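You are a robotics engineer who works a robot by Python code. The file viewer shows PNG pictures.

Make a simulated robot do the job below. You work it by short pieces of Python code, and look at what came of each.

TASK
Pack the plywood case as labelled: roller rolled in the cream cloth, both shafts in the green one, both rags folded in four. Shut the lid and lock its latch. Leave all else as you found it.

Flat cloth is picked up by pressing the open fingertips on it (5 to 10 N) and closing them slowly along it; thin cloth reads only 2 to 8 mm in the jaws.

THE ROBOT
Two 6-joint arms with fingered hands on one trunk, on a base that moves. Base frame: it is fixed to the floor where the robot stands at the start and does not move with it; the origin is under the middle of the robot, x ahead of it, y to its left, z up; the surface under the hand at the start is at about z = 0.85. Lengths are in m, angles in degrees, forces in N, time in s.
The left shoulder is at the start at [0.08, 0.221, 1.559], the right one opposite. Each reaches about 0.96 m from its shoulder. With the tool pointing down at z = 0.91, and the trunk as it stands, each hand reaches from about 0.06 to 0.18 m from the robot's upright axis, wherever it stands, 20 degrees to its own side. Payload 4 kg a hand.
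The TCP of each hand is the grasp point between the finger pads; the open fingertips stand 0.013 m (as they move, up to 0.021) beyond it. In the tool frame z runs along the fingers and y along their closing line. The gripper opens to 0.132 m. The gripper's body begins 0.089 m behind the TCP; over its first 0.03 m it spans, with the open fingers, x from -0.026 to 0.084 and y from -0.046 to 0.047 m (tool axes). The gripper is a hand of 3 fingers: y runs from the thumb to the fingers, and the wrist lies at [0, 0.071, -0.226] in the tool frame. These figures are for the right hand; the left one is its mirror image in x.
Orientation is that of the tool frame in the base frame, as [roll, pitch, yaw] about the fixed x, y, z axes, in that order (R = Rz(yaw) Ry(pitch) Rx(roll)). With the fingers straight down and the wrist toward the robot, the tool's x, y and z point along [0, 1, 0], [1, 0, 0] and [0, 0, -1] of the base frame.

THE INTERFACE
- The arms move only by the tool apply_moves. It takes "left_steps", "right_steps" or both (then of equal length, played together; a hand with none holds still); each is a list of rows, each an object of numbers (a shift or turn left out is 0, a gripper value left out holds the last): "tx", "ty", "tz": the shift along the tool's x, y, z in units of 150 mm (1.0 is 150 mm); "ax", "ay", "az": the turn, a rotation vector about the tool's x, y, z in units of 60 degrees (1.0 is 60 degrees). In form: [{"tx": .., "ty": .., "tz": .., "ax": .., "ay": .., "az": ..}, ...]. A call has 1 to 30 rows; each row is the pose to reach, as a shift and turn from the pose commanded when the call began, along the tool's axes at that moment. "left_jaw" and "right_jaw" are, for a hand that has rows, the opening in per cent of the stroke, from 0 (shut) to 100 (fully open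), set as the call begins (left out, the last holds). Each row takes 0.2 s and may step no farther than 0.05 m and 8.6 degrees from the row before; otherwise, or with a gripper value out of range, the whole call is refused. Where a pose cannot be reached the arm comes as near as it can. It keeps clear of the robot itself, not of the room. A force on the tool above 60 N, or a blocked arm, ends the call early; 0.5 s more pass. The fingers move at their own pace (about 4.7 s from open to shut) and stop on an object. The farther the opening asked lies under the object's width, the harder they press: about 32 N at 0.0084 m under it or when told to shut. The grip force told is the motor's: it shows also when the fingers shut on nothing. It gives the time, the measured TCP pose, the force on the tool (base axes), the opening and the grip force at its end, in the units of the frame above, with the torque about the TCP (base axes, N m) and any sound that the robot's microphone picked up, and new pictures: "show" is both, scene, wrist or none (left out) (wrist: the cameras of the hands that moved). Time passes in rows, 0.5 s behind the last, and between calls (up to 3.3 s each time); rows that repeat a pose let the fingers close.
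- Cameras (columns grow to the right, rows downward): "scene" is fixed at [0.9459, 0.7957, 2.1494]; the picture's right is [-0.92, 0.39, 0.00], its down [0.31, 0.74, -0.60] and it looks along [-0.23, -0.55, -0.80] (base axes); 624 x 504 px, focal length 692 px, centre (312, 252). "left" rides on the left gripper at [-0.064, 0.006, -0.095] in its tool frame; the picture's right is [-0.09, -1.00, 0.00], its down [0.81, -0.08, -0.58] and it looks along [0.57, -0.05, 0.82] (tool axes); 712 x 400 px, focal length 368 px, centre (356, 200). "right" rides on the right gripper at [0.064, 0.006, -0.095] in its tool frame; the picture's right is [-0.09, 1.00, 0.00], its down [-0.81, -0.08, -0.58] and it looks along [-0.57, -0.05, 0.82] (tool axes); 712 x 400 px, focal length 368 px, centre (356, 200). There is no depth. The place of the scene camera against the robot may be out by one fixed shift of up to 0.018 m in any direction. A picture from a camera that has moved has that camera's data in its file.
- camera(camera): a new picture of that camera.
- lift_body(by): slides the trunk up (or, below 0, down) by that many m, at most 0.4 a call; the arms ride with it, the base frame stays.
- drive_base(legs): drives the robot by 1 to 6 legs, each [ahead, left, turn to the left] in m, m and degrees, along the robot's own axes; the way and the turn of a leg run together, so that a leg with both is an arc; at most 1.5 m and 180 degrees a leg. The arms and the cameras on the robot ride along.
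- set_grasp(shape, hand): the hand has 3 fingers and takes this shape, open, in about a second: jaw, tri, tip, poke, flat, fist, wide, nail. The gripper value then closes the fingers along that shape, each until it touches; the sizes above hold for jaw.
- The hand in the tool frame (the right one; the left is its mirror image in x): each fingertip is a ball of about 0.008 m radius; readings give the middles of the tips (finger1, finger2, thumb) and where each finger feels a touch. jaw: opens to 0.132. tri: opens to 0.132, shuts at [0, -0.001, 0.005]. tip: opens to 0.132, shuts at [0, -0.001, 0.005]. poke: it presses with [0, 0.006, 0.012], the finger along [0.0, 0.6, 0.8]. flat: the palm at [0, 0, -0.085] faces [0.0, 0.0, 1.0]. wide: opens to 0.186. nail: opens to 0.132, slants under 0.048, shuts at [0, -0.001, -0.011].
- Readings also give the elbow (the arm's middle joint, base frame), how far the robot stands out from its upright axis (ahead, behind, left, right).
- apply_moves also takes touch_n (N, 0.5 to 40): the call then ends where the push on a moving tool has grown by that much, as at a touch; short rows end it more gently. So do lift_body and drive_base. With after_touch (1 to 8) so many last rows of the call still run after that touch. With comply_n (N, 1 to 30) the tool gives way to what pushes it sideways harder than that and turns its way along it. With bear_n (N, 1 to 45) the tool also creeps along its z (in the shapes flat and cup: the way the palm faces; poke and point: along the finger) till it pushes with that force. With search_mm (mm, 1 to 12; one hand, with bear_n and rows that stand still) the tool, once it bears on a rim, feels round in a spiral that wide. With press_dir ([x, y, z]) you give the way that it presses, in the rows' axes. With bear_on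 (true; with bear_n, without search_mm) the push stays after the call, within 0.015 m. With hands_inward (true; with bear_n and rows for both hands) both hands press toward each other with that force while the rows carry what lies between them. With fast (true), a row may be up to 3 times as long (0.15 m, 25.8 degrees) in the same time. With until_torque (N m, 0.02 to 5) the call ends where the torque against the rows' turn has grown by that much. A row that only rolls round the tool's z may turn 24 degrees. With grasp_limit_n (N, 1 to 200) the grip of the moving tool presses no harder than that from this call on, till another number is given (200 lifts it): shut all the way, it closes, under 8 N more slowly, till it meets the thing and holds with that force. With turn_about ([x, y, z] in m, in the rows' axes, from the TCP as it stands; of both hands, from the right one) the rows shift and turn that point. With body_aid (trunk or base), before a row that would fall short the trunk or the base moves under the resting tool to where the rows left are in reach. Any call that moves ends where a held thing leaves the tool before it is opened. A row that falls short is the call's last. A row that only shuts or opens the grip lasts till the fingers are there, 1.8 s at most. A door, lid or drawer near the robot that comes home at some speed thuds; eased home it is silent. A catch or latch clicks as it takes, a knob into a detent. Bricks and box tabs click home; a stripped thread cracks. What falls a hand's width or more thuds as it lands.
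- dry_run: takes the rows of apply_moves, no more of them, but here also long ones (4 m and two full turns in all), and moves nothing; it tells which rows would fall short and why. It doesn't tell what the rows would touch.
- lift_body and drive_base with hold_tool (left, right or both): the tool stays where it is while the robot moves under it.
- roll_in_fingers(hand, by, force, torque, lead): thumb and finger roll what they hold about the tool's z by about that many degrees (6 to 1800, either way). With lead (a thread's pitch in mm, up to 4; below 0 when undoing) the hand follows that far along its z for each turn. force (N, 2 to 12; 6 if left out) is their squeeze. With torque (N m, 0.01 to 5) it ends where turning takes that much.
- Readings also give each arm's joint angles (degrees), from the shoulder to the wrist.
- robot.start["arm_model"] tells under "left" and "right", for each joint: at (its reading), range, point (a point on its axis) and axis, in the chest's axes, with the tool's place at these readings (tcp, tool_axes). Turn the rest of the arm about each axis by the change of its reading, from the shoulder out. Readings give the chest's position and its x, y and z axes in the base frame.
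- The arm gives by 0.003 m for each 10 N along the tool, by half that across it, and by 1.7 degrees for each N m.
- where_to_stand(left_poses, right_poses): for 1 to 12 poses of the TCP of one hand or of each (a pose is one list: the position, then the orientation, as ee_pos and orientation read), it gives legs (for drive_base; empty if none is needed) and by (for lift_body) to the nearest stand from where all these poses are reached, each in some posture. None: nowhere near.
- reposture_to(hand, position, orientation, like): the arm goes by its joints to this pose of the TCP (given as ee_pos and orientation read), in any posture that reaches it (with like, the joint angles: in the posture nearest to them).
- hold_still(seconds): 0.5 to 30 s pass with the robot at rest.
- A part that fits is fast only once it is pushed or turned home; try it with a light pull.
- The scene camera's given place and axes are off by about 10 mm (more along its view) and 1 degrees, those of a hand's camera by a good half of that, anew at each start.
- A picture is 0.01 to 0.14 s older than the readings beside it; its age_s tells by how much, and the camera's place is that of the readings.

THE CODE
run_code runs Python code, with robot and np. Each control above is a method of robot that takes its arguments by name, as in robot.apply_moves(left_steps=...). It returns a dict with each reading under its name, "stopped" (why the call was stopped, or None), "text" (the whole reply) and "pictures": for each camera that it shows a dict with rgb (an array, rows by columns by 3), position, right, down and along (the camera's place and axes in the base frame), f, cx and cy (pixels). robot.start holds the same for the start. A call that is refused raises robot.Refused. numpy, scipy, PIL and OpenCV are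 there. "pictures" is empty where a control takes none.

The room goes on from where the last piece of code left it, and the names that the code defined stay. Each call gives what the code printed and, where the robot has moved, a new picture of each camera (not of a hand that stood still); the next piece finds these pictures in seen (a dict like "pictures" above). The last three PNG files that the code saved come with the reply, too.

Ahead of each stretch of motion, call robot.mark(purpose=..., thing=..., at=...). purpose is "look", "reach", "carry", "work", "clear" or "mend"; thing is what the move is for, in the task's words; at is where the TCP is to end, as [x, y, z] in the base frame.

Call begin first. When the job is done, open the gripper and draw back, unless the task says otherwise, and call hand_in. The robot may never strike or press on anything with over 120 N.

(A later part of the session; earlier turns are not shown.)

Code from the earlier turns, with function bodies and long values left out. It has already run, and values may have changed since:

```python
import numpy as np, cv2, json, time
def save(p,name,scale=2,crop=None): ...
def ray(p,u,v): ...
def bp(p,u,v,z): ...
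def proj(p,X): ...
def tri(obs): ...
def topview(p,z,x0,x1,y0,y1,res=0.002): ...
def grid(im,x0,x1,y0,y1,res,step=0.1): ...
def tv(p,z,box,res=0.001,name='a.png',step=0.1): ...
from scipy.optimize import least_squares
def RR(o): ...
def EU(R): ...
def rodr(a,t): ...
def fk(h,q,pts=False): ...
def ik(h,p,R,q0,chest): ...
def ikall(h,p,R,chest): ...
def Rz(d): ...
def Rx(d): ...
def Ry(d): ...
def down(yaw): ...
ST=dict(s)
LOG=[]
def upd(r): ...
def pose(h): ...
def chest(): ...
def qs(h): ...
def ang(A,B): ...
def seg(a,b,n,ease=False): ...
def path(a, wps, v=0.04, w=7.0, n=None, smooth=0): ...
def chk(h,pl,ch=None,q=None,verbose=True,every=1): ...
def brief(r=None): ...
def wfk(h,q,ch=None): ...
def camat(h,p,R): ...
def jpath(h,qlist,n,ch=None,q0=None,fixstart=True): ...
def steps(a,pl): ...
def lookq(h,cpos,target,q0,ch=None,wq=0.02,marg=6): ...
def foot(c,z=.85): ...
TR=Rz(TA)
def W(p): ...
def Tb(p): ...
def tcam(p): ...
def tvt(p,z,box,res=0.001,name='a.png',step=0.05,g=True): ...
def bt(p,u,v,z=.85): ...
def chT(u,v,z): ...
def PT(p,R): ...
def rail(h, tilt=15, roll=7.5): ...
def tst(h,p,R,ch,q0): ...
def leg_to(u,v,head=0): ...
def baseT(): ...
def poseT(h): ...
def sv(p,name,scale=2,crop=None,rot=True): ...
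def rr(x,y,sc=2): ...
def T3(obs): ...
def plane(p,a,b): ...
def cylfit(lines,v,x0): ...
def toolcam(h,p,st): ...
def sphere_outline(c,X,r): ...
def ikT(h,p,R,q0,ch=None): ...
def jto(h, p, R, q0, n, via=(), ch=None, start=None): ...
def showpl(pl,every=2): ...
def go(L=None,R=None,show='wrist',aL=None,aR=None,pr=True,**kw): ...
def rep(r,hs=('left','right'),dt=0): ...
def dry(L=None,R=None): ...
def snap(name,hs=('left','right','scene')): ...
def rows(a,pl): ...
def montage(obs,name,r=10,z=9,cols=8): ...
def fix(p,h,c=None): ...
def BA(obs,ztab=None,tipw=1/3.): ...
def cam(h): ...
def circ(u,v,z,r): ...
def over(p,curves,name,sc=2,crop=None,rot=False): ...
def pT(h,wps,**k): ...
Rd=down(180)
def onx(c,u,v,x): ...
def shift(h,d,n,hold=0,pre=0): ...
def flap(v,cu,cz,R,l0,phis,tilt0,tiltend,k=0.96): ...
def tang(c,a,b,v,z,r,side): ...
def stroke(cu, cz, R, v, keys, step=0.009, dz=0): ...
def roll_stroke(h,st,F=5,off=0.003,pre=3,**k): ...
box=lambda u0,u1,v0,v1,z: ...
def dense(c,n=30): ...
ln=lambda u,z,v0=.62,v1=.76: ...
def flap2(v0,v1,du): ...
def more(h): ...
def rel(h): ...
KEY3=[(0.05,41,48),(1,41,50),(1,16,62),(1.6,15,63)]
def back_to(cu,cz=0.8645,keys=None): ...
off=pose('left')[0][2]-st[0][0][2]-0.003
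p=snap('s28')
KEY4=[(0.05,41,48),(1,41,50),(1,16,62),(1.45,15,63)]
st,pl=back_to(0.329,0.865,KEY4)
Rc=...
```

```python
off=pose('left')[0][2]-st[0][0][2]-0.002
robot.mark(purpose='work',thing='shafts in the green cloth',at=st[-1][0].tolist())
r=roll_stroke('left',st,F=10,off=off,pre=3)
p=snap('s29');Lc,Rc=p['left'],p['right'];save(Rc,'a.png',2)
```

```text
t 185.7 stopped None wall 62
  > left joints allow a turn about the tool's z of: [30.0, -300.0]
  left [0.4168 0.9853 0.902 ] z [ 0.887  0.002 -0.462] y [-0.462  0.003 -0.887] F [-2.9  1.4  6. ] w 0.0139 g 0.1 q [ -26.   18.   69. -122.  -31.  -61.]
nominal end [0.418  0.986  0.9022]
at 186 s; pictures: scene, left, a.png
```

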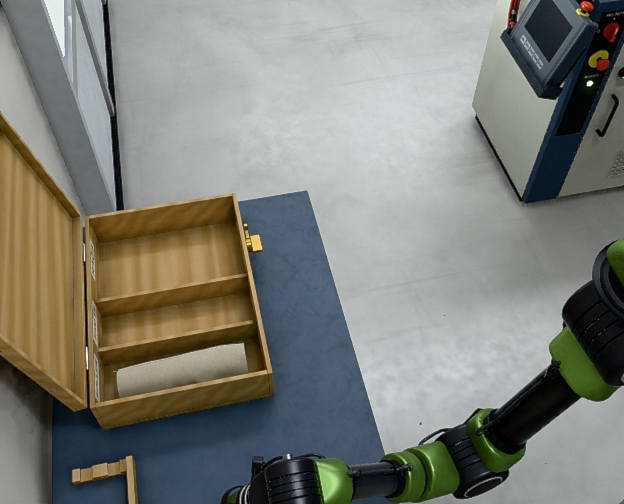

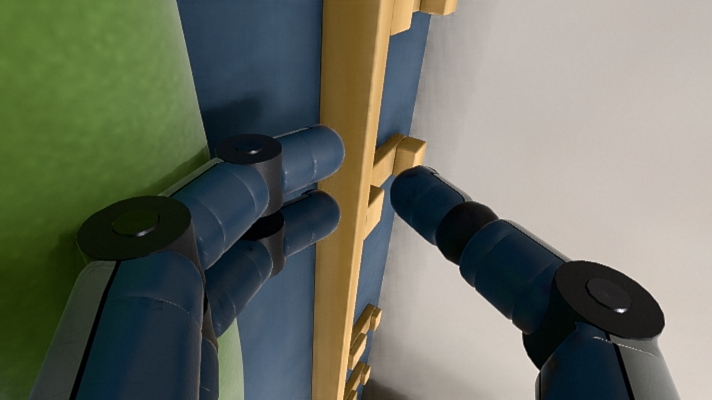

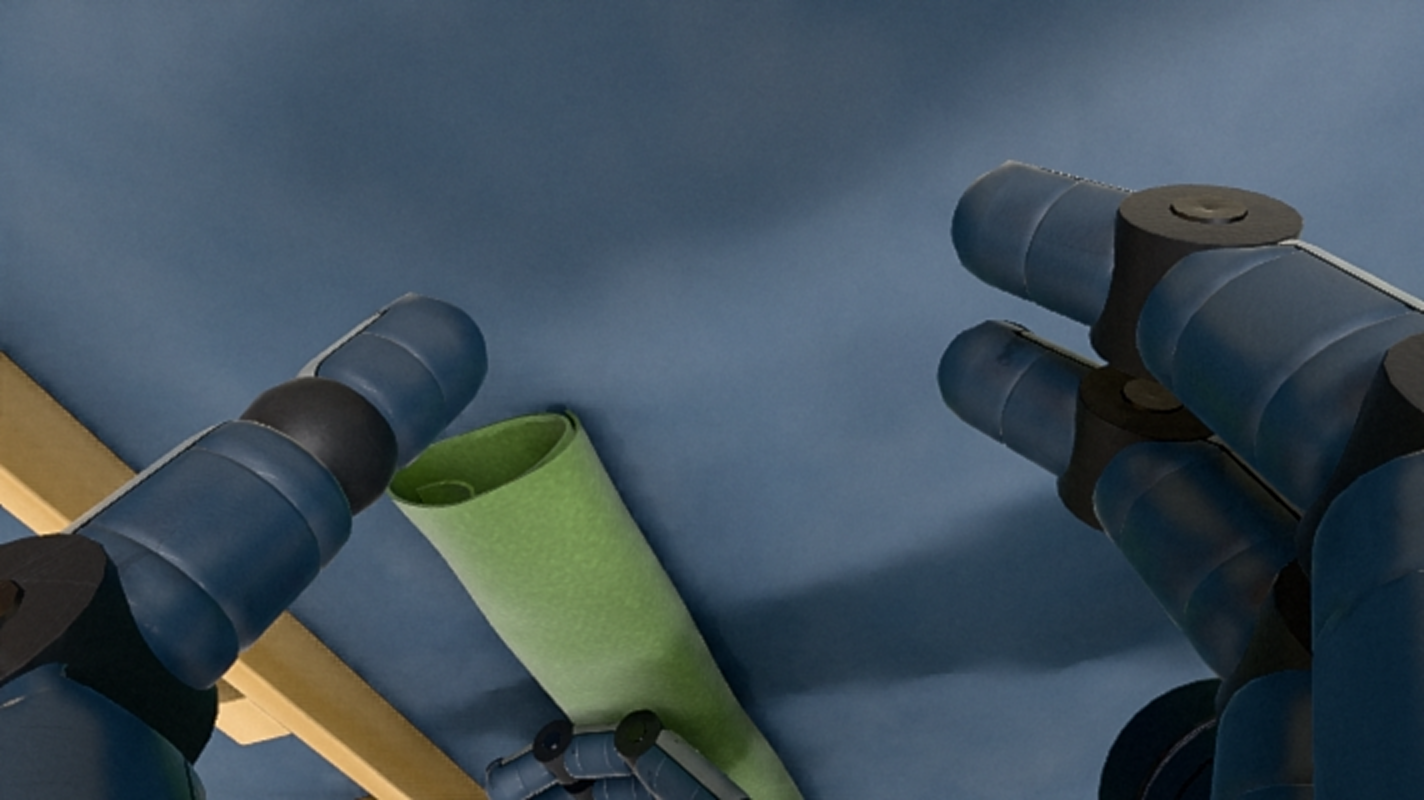

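```python
a=tang(Rc,(340,300),(400,398),.985,.8635,.012,1);b=tang(Rc,(245,312),(285,360),.96,.8635,.012,-1);print(a,b)
gu=(a+b)/2-0.002
p,R=poseT('left')
pl=pT('left',[(p+[0.0,0,0.005],R)],n=1);pl+=path(pl[-1],[PT(p+[0.0,0,0.02],R)],n=1)
pl+=path(pl[-1],[PT([0.39,1.04,0.97],Ry(-35)@down(186)),PT([0.28,1.18,0.99],Ry(-5)@down(200))],n=12,smooth=1)
pr=[pose('right')]*5+pT('right',[([gu-0.01,0.95,0.935],down(178)),([gu,0.985,0.905],Rd)],n=9,smooth=1)
chk('left',pl);chk('right',pr);print(steps(pose('left'),pl))
robot.mark(purpose='reach',thing='shafts in the green cloth',at=W([gu,0.985,0.865]).tolist())
if dry(pl,pr):
    r=go(pl,pr,right_jaw=55,left_jaw=45);p=snap('s30')
    cv=[circ(u,v,.864,.012) for u in(gu-.016,gu+.016) for v in(.89,.985,1.08)]
    over(p['left'],cv,'a.png');over(p['right'],cv,'b.png')
```

```text
0.34107966337332773 0.3767683047121608
left n 14 bad [] qend [  -6.   21.  110.  -17.  -89. -159.] min [ -26.   17.   68. -121.  -89. -159.] max [ -6.  21. 110. -17. -27. -61.]
right n 14 bad [] qend [ -23.   36.   70.  -15.  -69. -157.] min [ -23.   19.   70.  -15.  -85. -162.] max [  -7.   36.  104.  -14.  -69. -157.]
(np.float64(0.0277), np.float64(5.1))
t 189.4 stopped None wall 18
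  > left joints allow a turn about the tool's z of: [10.0, -60.0]
  > right joints allow a turn about the tool's z of: [90.0, -10.0]
  left [0.2794 1.1814 0.986 ] z [ 0.096 -0.    -0.995] y [-0.936 -0.34  -0.091] F [-0.   0.1 -0.5] w 0.0595 g 0.1 q [  -6.   20.  111.  -17.  -88. -159.]
  right [0.3582 0.986  0.9055] z [ 0.005  0.002 -1.   ] y [-1.     0.002 -0.005] F [-0.  -0.5 -0.3] w 0.0725 g 0.0 q [ -23.   35.   72.  -15.  -70. -157.]
at 189 s; pictures: scene, right, left, a.png, b.png
```

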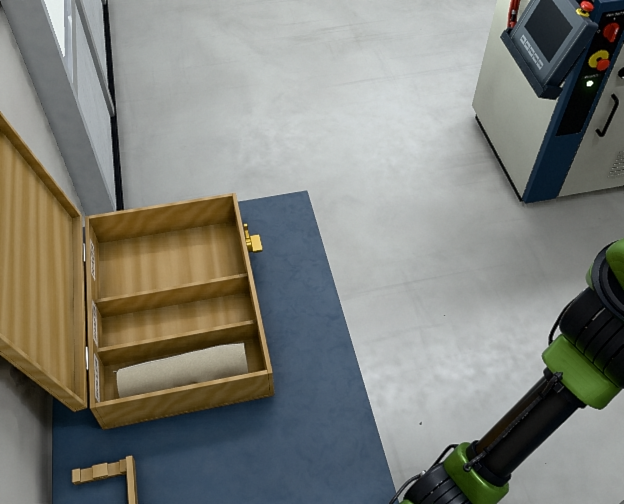

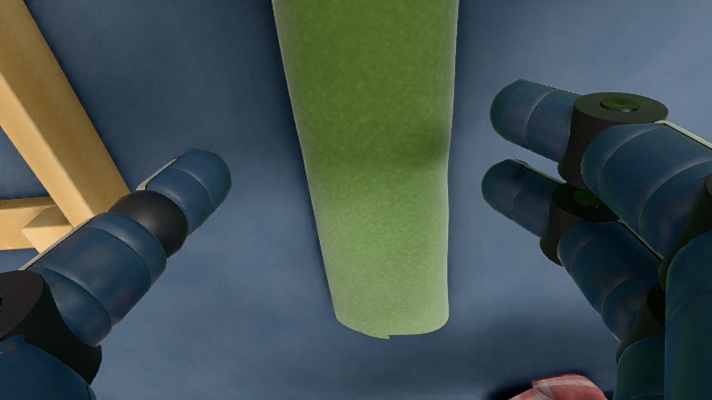

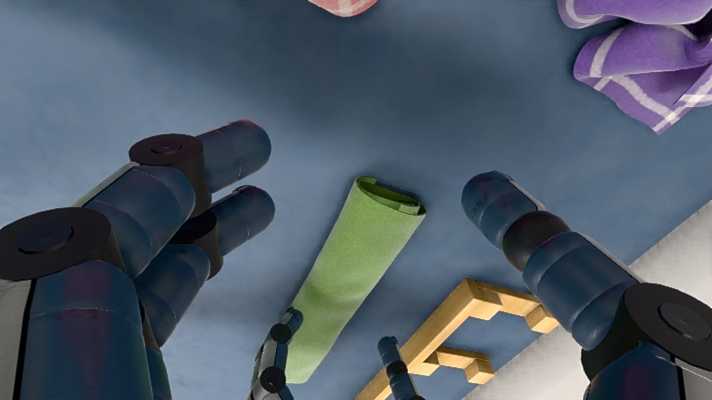

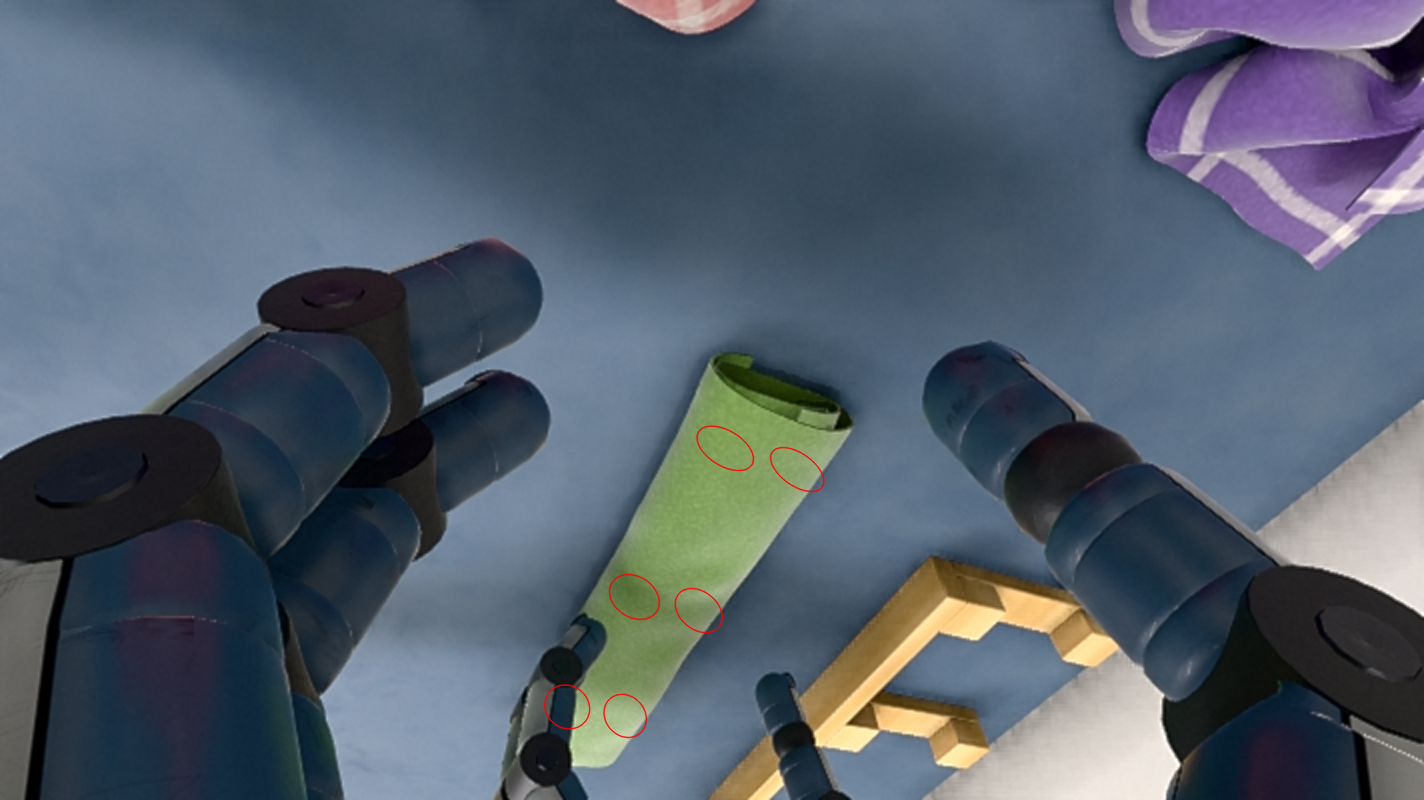

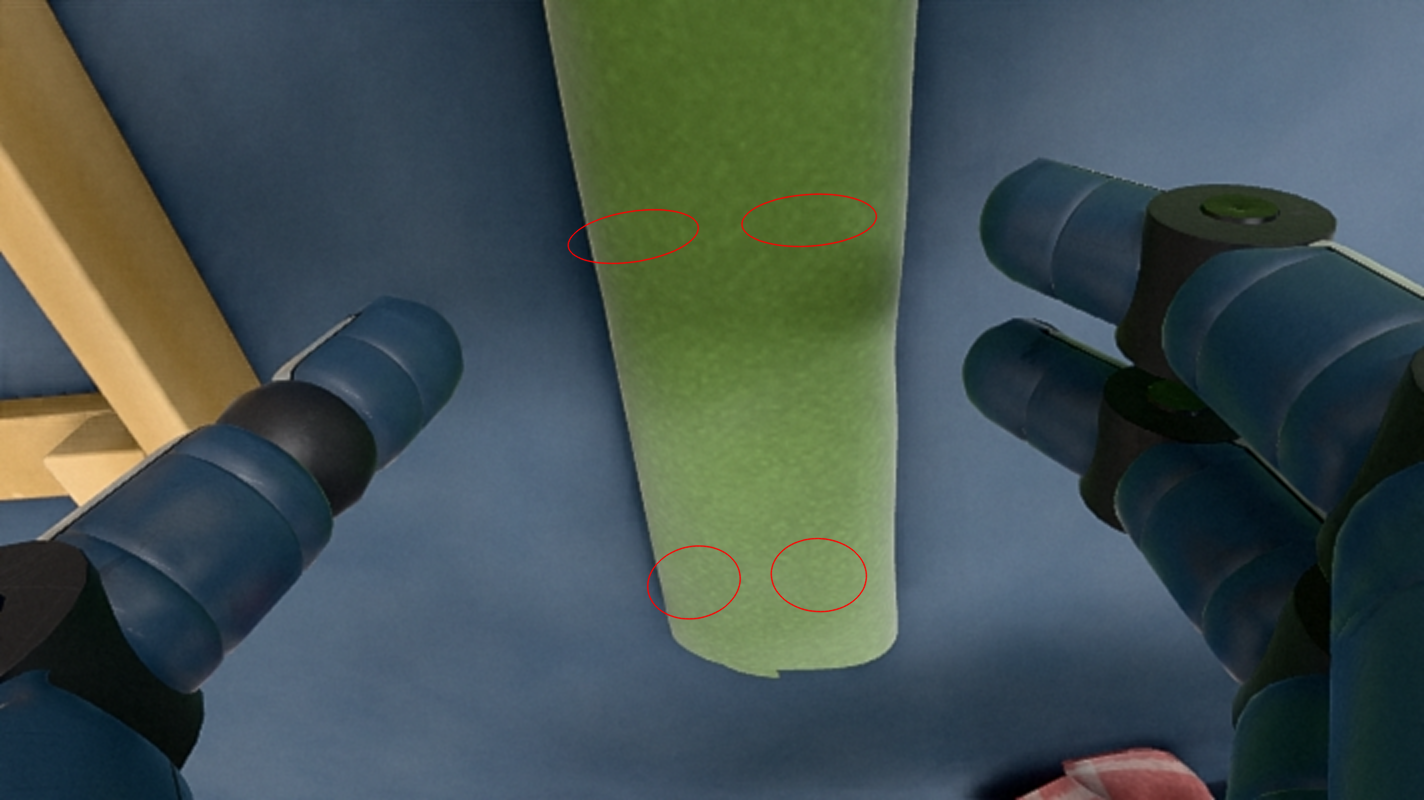

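```python
pr=pT('right',[([0.352,0.985,0.885],Rd)],n=2);pr+=path(pr[-1],[PT([0.352,0.985,0.8642],Rd)],n=4)
r=go(R=pr,show=None)
r=go(R=[pose('right')]*8,right_jaw=24);print(ST['right_fingertips'])
save(cam('left'),'a.png',4,(230,150,480,400))
```

```text
t 191.0 stopped None wall 2
  > right joints allow a turn about the tool's z of: [80.0, -10.0]
  right [0.3519 0.9849 0.8644] z [-0.005  0.002 -1.   ] y [-1.     0.002  0.005] F [-0.1 -0.4  0. ] w 0.0725 g 0.0 q [ -23.   34.   69.  -16.  -65. -156.]
t 193.4 stopped None wall 22
  > left_mean force: [-0.26, 0.22, -0.25]
  > right_mean force: [-1.27, 0.12, -0.22]
  > right joints allow a turn about the tool's z of: [80.0, -10.0]
  right [0.3516 0.9851 0.8645] z [-0.005  0.002 -1.   ] y [-1.     0.002  0.005] F [-1.4  0.  -0.3] w 0.0425 g 31.7 q [ -23.   34.   69.  -15.  -65. -156.]
[[0.0116, 0.0306, 0.0051], [-0.0118, 0.0299, 0.0048], [0.0003, -0.0266, 0.0037]]
at 193 s; pictures: scene, right, a.png
```

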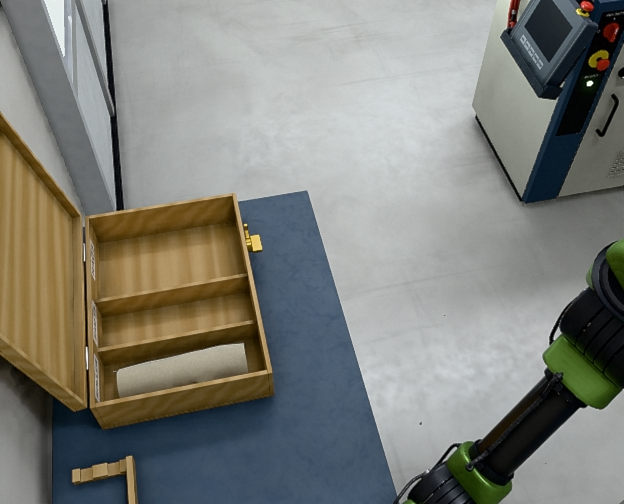

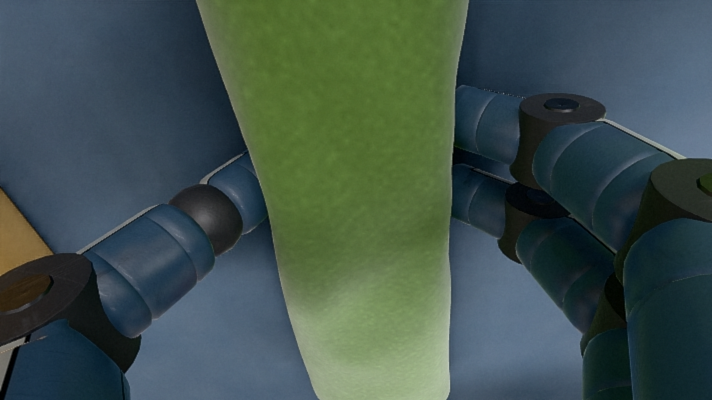

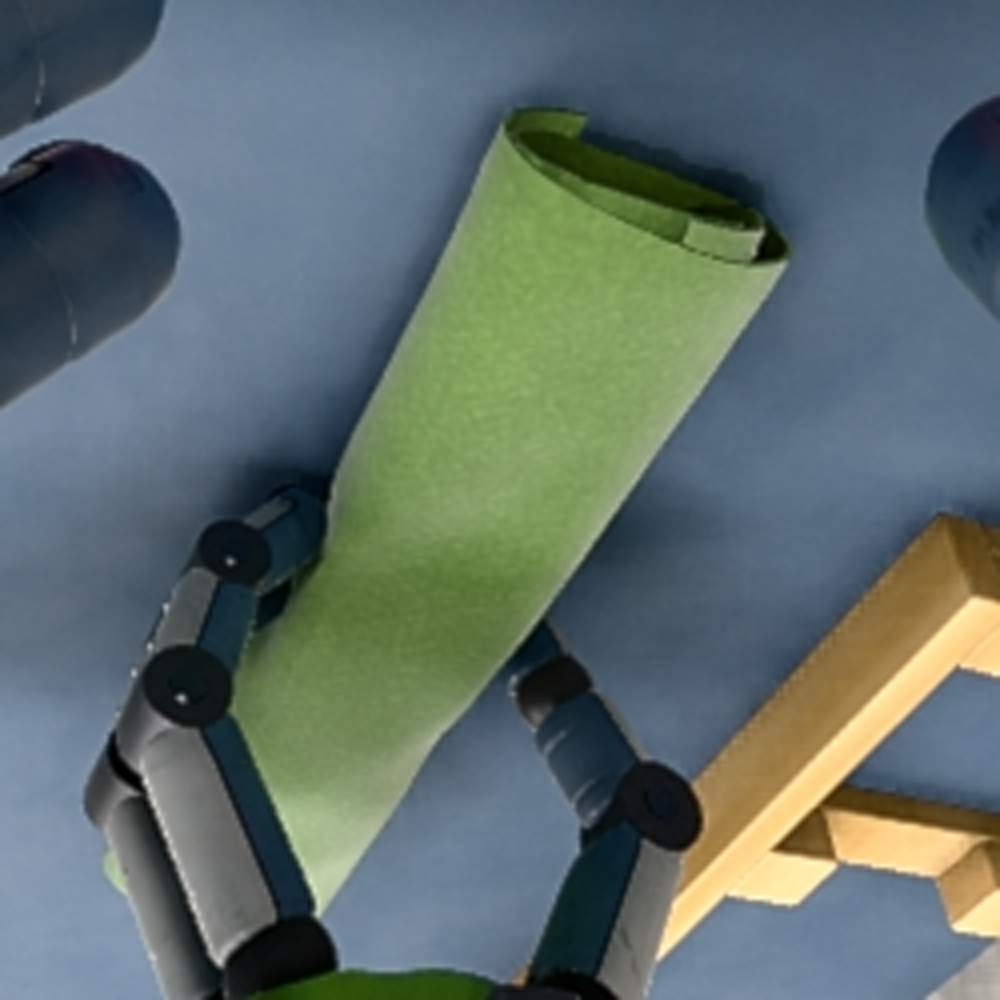

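```python
robot.mark(purpose='carry',thing='shafts in the green cloth',at=W([0.355,0.324,0.874]).tolist())
p,R=poseT('right')
pr=pT('right',[(p+[0,0,0.006],R)],n=2);pr+=path(pr[-1],[PT(p+[0,0,0.022],R)],n=3)
r=go(R=pr);print(ST['right_fingertips'],ST['right_moment'])
save(cam('left'),'a.png',4,(230,150,480,400))
```

```text
t 195.0 stopped None wall 23
  > right joints allow a turn about the tool's z of: [90.0, -10.0]
  right [0.3519 0.9849 0.8857] z [-0.005  0.002 -1.   ] y [-1.     0.002  0.005] F [-0.1 -0.2 -9.5] w 0.04 g 32.3 q [ -23.   34.   72.  -15.  -68. -157.]
[[0.0115, 0.0269, 0.0051], [-0.0119, 0.0279, 0.0051], [0.0003, -0.0255, 0.0017]] [0.02, -0.02, 0.0]
at 195 s; pictures: scene, right, a.png
```

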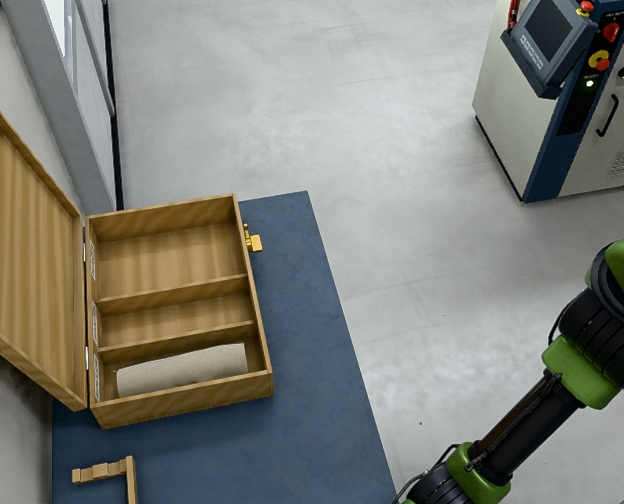

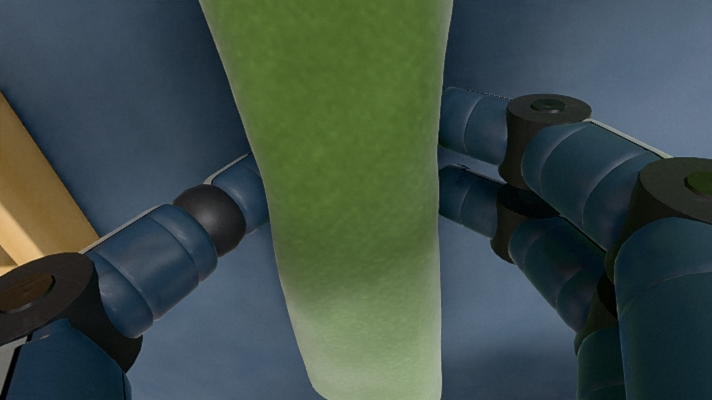

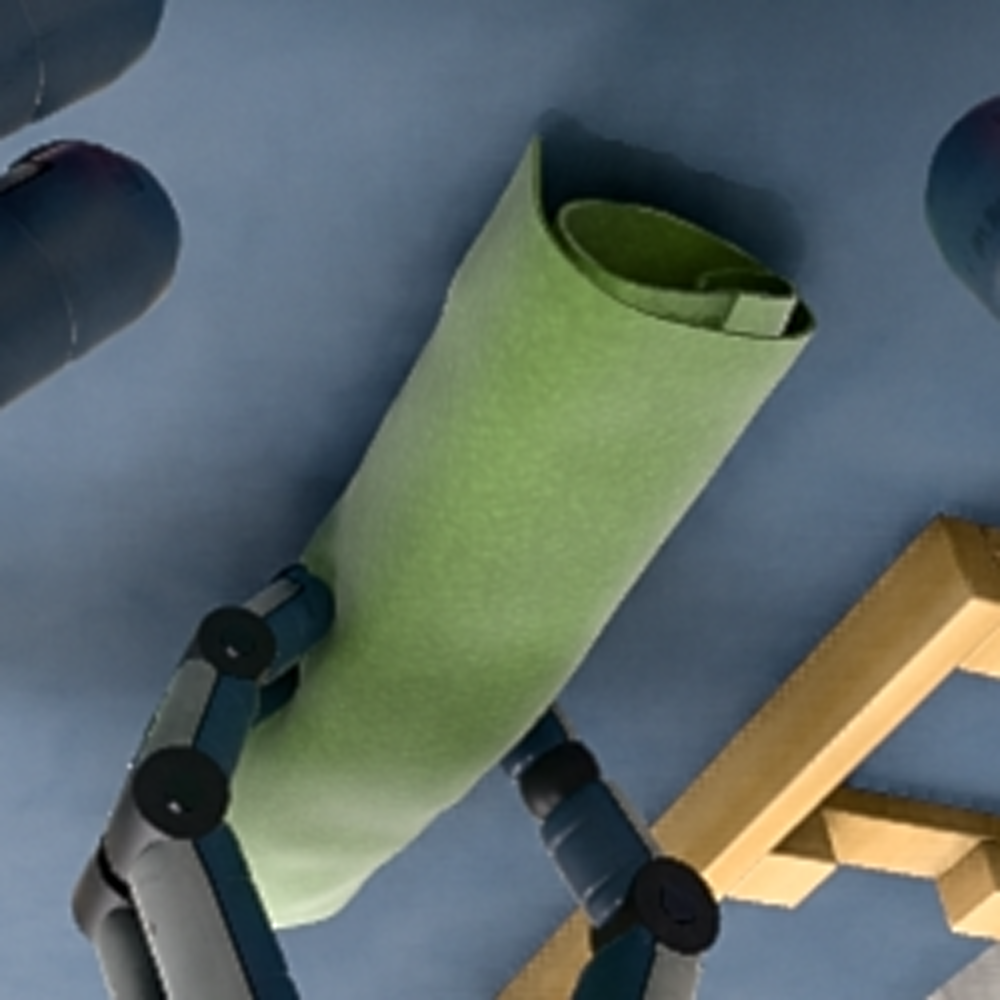

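```python
pr=pT('right',[([0.352,0.95,0.93],down(165)),([0.353,0.765,0.99],down(90))],n=15,smooth=2)
chk('right',pr);print(steps(pose('right'),pr))
if dry(R=pr):
    r=go(R=pr,show=None);print(ST['right_fingertips'])
    if ST['right_gripper_width']>0.034:
        r=upd(robot.drive_base(legs=[leg_to(-0.335,0.545)]));rep(r);print(baseT())
    p=snap('s31')
```

```text
right n 15 bad [] qend [  -7.   44.   70.  -44. -113. -102.] min [ -22.   35.   70.  -44. -113. -152.] max [  -7.   44.   77.  -18.  -72. -102.]
(np.float64(0.0224), np.float64(5.99))
t 197.4 stopped stopped in row 11 (right hand): the held thing left the tool; the commanded pose is now the measured one wall 34
  > right joints allow a turn about the tool's z of: [30.0, -60.0]
  > stopped in row 11 (right hand): the held thing left the tool; the commanded pose is now the measured one
  right [0.3532 0.8349 0.9678] z [ 0.001 -0.002 -1.   ] y [-0.476  0.88  -0.002] F [-0.5 -0.9 -0.2] w 0.0288 g 0.1 q [ -14.   39.   77.  -39. -100. -118.]
[[0.0117, 0.0233, 0.0059], [-0.0118, 0.0229, 0.0056], [-0.0001, -0.0253, 0.0036]]
at 198 s; pictures: scene, right
```

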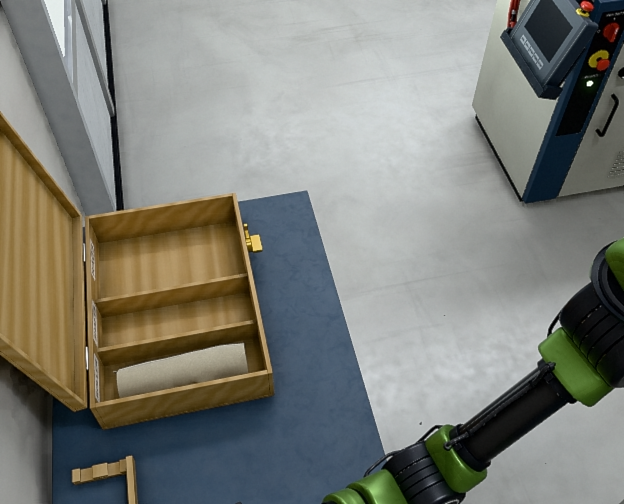

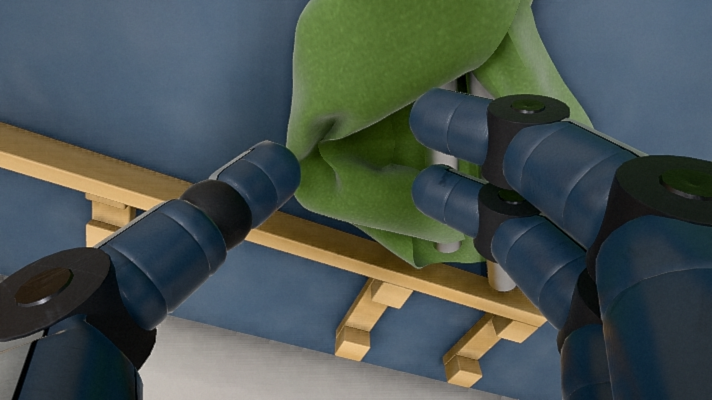

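```python
print(LOG[-1]['text'])
p=snap('s31');save(p['left'],'a.png',2);sv(p['right'],'b.png',2)
tvt(p['left'],.86,(0.1,0.62,0.7,1.2),0.0006,'c.png',0.05)
```

```text
t: 197.4
left_ee_pos: [0.9737, 0.8458, 0.9857]
left_orientation: [-174.8, -1.8, -80.4]
left_ft_force: [0.2, 0.2, -0.2]
left_moment: [-0.03, 0.01, -0.02]
left_gripper_width: 0.0595
left_finger_force: 0.0
left_shape: jaw
left_fingertips: [[-0.0118, 0.0384, 0.0049], [0.0122, 0.0372, 0.0049], [-0.0001, -0.0384, 0.0038]]
left_joint angles: [-5.7, 19.8, 0.0, 111.4, -17.0, -88.5, -159.3]
left_elbow: [0.608, 0.919, 1.009]
right_ee_pos: [0.9846, 0.4922, 0.9678]
right_orientation: [-179.9, 0.0, -161.8]
right_ft_force: [-0.7, -0.8, -0.2]
right_moment: [0.13, -0.06, 0.03]
right_gripper_width: 0.0288
right_finger_force: 0.1
right_shape: jaw
right_fingertips: [[0.0117, 0.0233, 0.0059], [-0.0118, 0.0229, 0.0056], [-0.0001, -0.0253, 0.0036]]
right_joint angles: [-13.7, 38.9, 0.0, 76.9, -39.2, -100.1, -117.9]
right_elbow: [0.634, 0.544, 1.081]
right joints allow a turn about the tool's z of: [30.0, -60.0]
trunk travel left (down, up): [-0.602, 0.238]
robot x, y, heading: [0.3318, 0.7621, -10.8]
stands out: [0.73, 0.29, 0.3, 0.31]
chest position: [0.3368, 0.762, 1.349]
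chest axes: [[0.9824, -0.187, -0.0034], [0.187, 0.9824, 0.0], [0.0033, -0.0006, 1.0]]
stopped in row 11 (right hand): the held thing left the tool; the commanded pose is now the measured one
at 198 s; pictures: a.png, b.png, c.png
```

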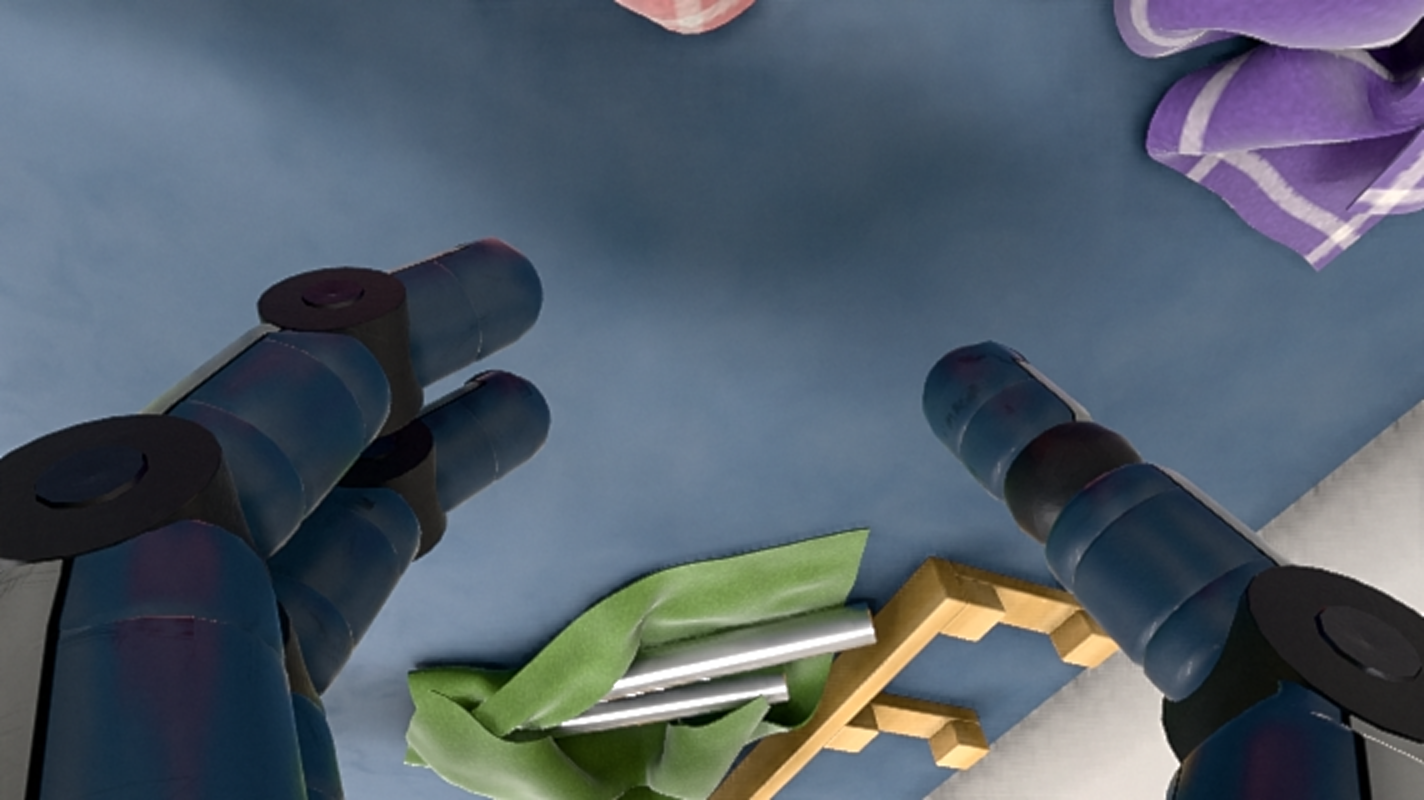

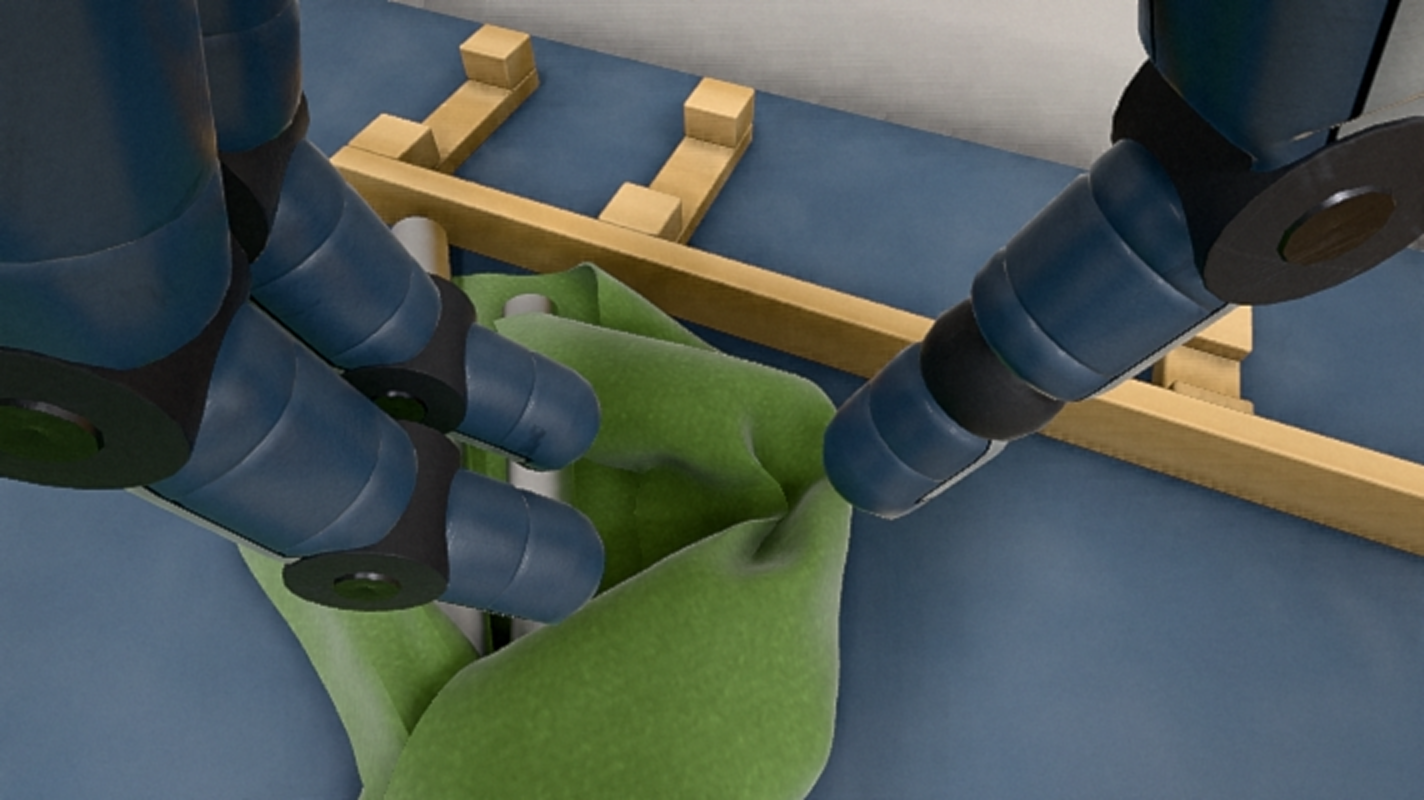

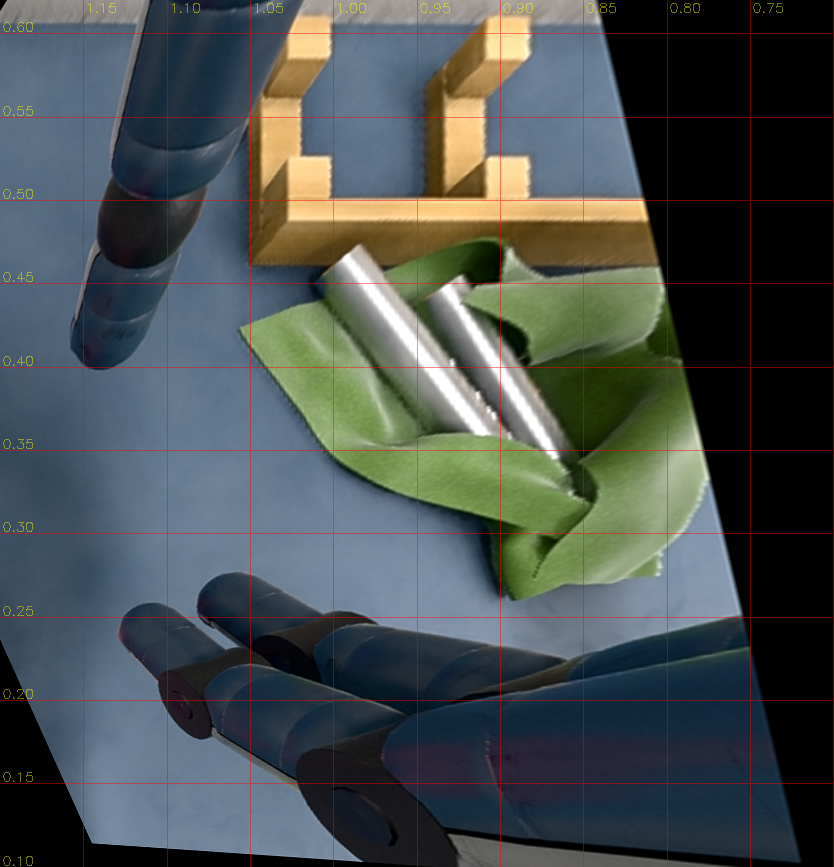

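```python
Lc,Rc=p['left'],p['right']
print('end1',T3([(Lc,435,312),(Rc,*rr(418,235))]),'end2',T3([(Lc,393,344),(Rc,*rr(528,305))]))
def axis_fit(lines,x0,r=0.0099):
    PL=[plane(*l) for l in lines]
    def f(x):
        out=[]
        for n,o in PL:
            for t in(-.05,.05):
                X=np.array([x[0]+t*np.cos(x[3]),x0[1]+t*np.sin(x[3]),x[2]+t*x[4]]);out.append(abs(n@(X-o))-r)
        return np.r_[out,(x[1])*1,(x[2]-.863)*0.1,x[4]*0.02]
    r_=least_squares(f,[x0[0],0,x0[2],x0[3],0]);return r_.x,np.round(r_.fun,4)
for z in(.862,.866):
    print(z,'s1',bt(Lc,435,312,z),bt(Lc,310,342,z),'s2',bt(Lc,393,344,z),bt(Lc,285,363,z))
print('cloth at thumb',T3([(Lc,328,392),(Rc,*rr(785,518))]))
save(Lc,'a.png',5,(190,250,470,400))
```

```text
end1 (array([0.4601, 0.999 , 0.8615]), [array([-0.7, -0.6]), array([-0.2,  1.1])]) end2 (array([0.4434, 0.9401, 0.8644]), [array([-0.9, -0.7]), array([-0.3,  1.5])])
0.862 s1 [0.4608 0.999  0.862 ] [0.3611 0.9143 0.862 ] s2 [0.4473 0.9357 0.862 ] [0.3497 0.8688 0.862 ]
0.866 s1 [0.4566 1.0035 0.866 ] [0.3588 0.9204 0.866 ] s2 [0.4434 0.9414 0.866 ] [0.3476 0.8758 0.866 ]
cloth at thumb (array([0.4078, 0.8315, 0.8653]), [array([-5.8, -3.2]), array([-2.6, 13.2])])
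at 198 s; pictures: a.png
```

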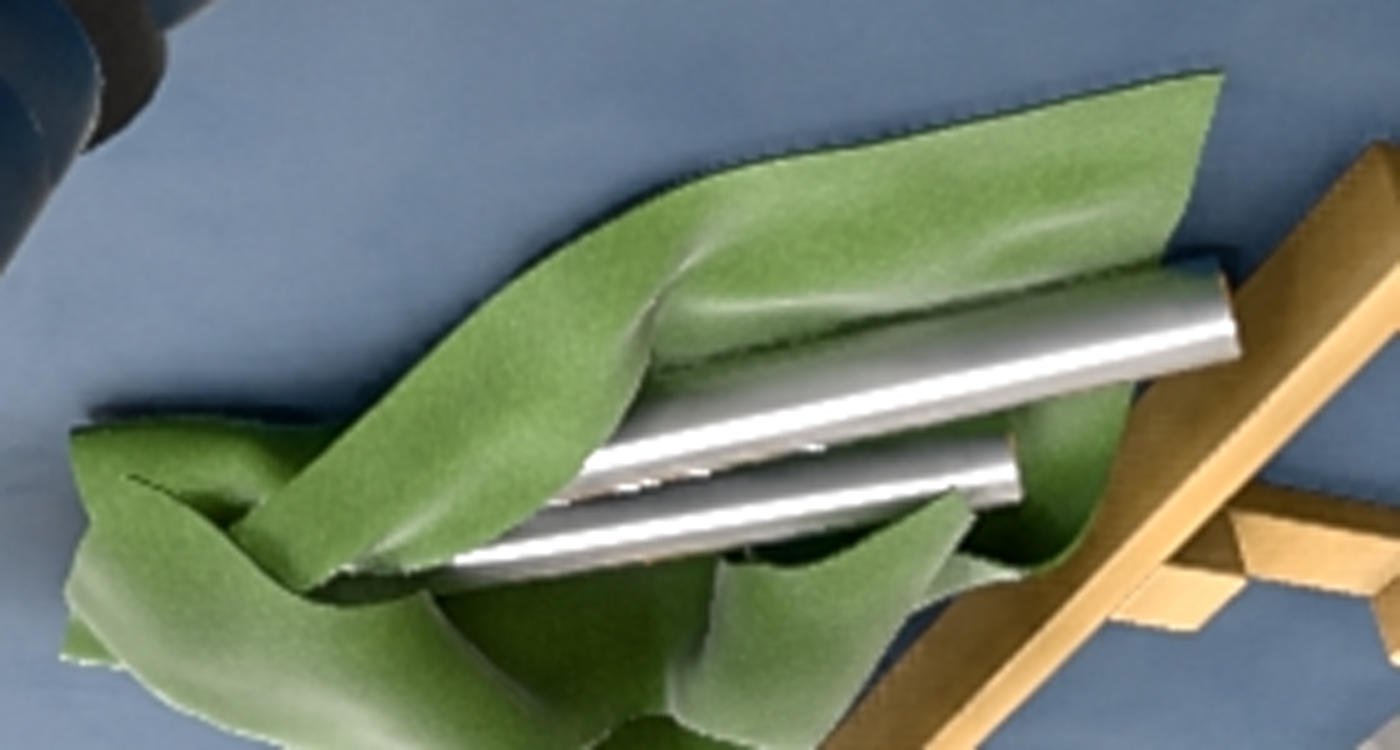

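```python
def shaftline(c,az,z=.863,L=.095):
    d=np.array([np.cos(np.radians(az)),np.sin(np.radians(az)),0]);n=np.array([-d[1],d[0],0]);c=np.array([c[0],c[1],z])
    return [W(np.linspace(c-L*d+s_*n*.01,c+L*d+s_*n*.01,20)) for s_ in(-1,1)]
robot.mark(purpose='mend',thing='first shaft, fallen on the green cloth',at=W([0.389,0.939,0.867]).tolist())
R1s=down(130.3)
pr=pT('right',[([0.385,0.93,0.94],R1s),([0.389,0.939,0.905],R1s)],n=7,smooth=1)
if dry(R=pr):
    r=go(R=pr,right_jaw=20);p=snap('s32')
    over(p['right'],shaftline((0.3875,0.9375),40.3)+shaftline((0.366,0.886),34.5),'a.png')
```

```text
t 199.6 stopped None wall 6
  > right joints allow a turn about the tool's z of: [30.0, -50.0]
  right [0.3891 0.9394 0.905 ] z [ 0. -0. -1.] y [-0.645  0.764 -0.   ] F [-0.1 -0.8 -0.1] w 0.0264 g 0.1 q [ -22.   46.   53.  -38.  -85. -110.]
at 200 s; pictures: scene, right, a.png
```

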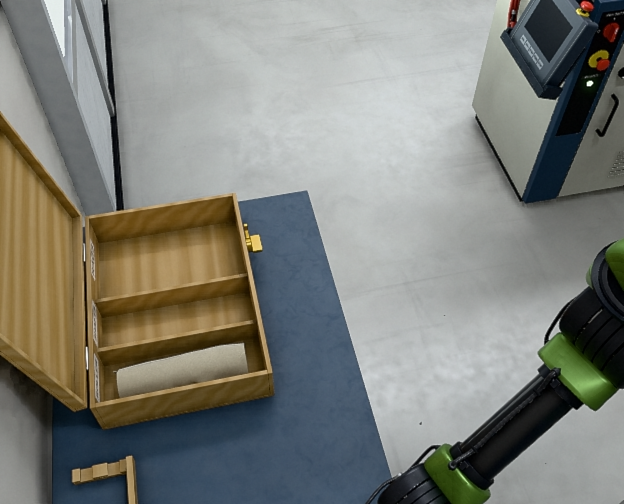

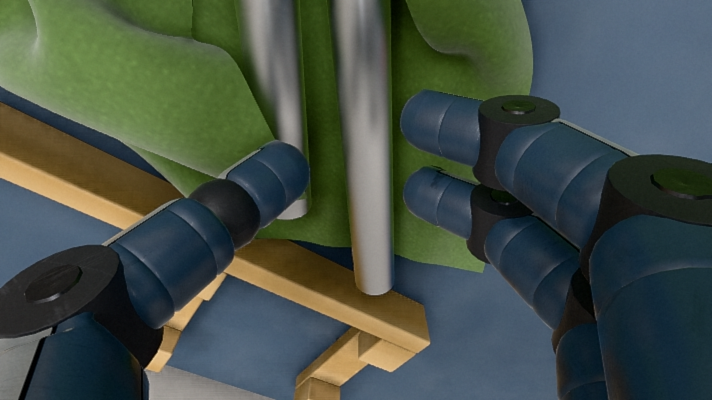

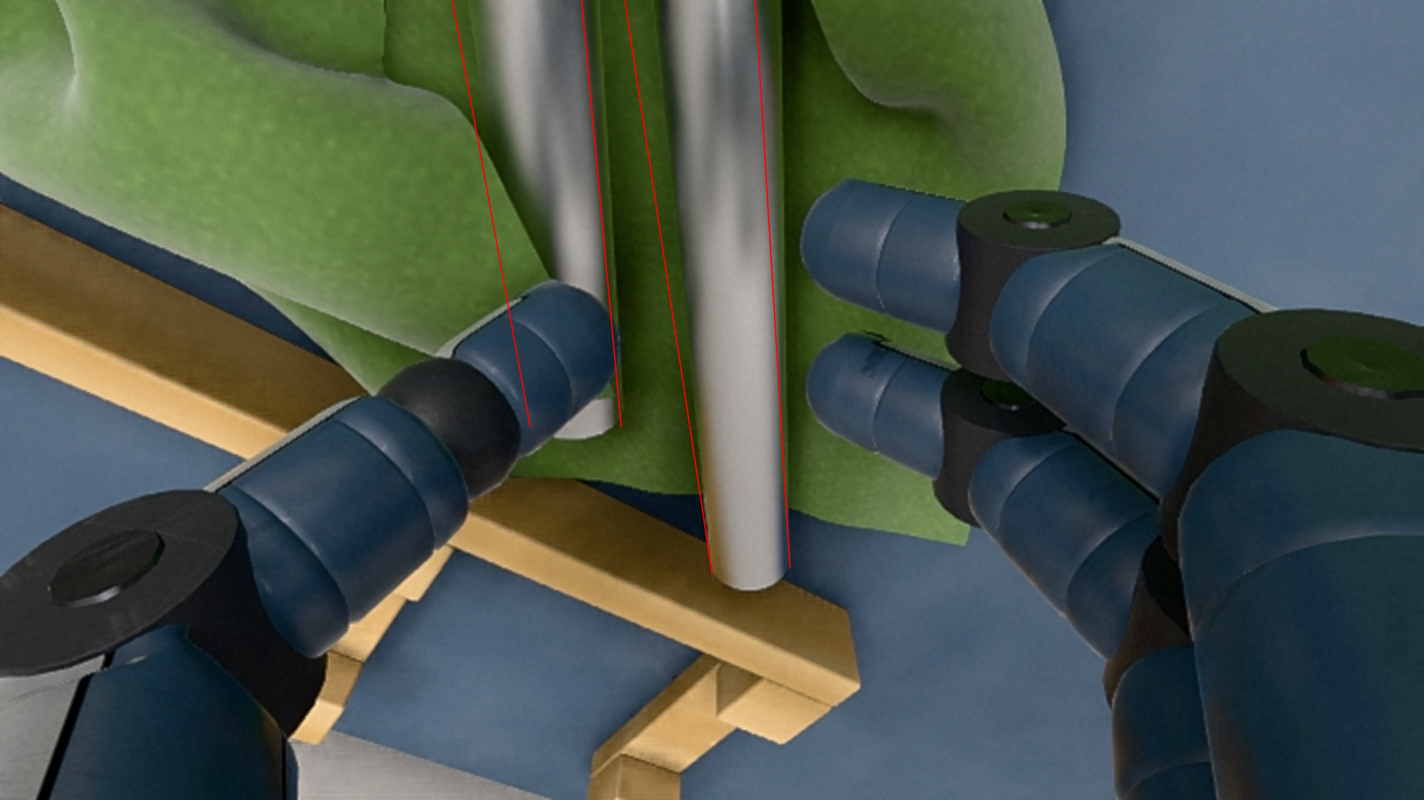

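```python
Rc=p['right']
def axis2(c,e1,e2,z):
    m0=bt(c,(e1[0][0]+e2[0][0])/2,(e1[0][1]+e2[0][1])/2,z);m1=bt(c,(e1[1][0]+e2[1][0])/2,(e1[1][1]+e2[1][1])/2,z)
    d=m1-m0;return m0,m1,np.degrees(np.arctan2(d[1],d[0]))
m0,m1,az=axis2(Rc,((326,1),(356,285)),((391.5,1),(393.5,283)),.862);print(m0,m1,az)
d=np.array([np.cos(np.radians(az)),np.sin(np.radians(az)),0]);c1=m1-0.094*d;print(c1)
R1s=down(az+90);g=c1+0.001*R1s[:,1]
pr=pT('right',[([g[0],g[1],0.885],R1s)],n=3);pr+=path(pr[-1],[PT([g[0],g[1],0.867],R1s)],n=5)
r=go(R=pr,right_jaw=18,touch_n=9);print(ST['right_fingertips'])
```

```text
[0.3586 0.9186 0.862 ] [0.4602 0.9989 0.862 ] 38.329860259928026
[0.3865 0.9406 0.862 ]
t 201.8 stopped None wall 14
  > right_touch: [-, -, [0.0015, -0.0321, 0.0029]]
  > right joints allow a turn about the tool's z of: [20.0, -60.0]
  right [0.3859 0.9418 0.8672] z [-0.    -0.002 -1.   ] y [-0.623  0.783 -0.002] F [-0.2  0.7  0.8] w 0.0251 g 0.0 q [ -22.   46.   46.  -39.  -81. -105.]
[[0.0124, 0.0198, 0.0054], [-0.0113, 0.0195, 0.0055], [0.0006, -0.0209, 0.0039]]
at 202 s; pictures: scene, right
```

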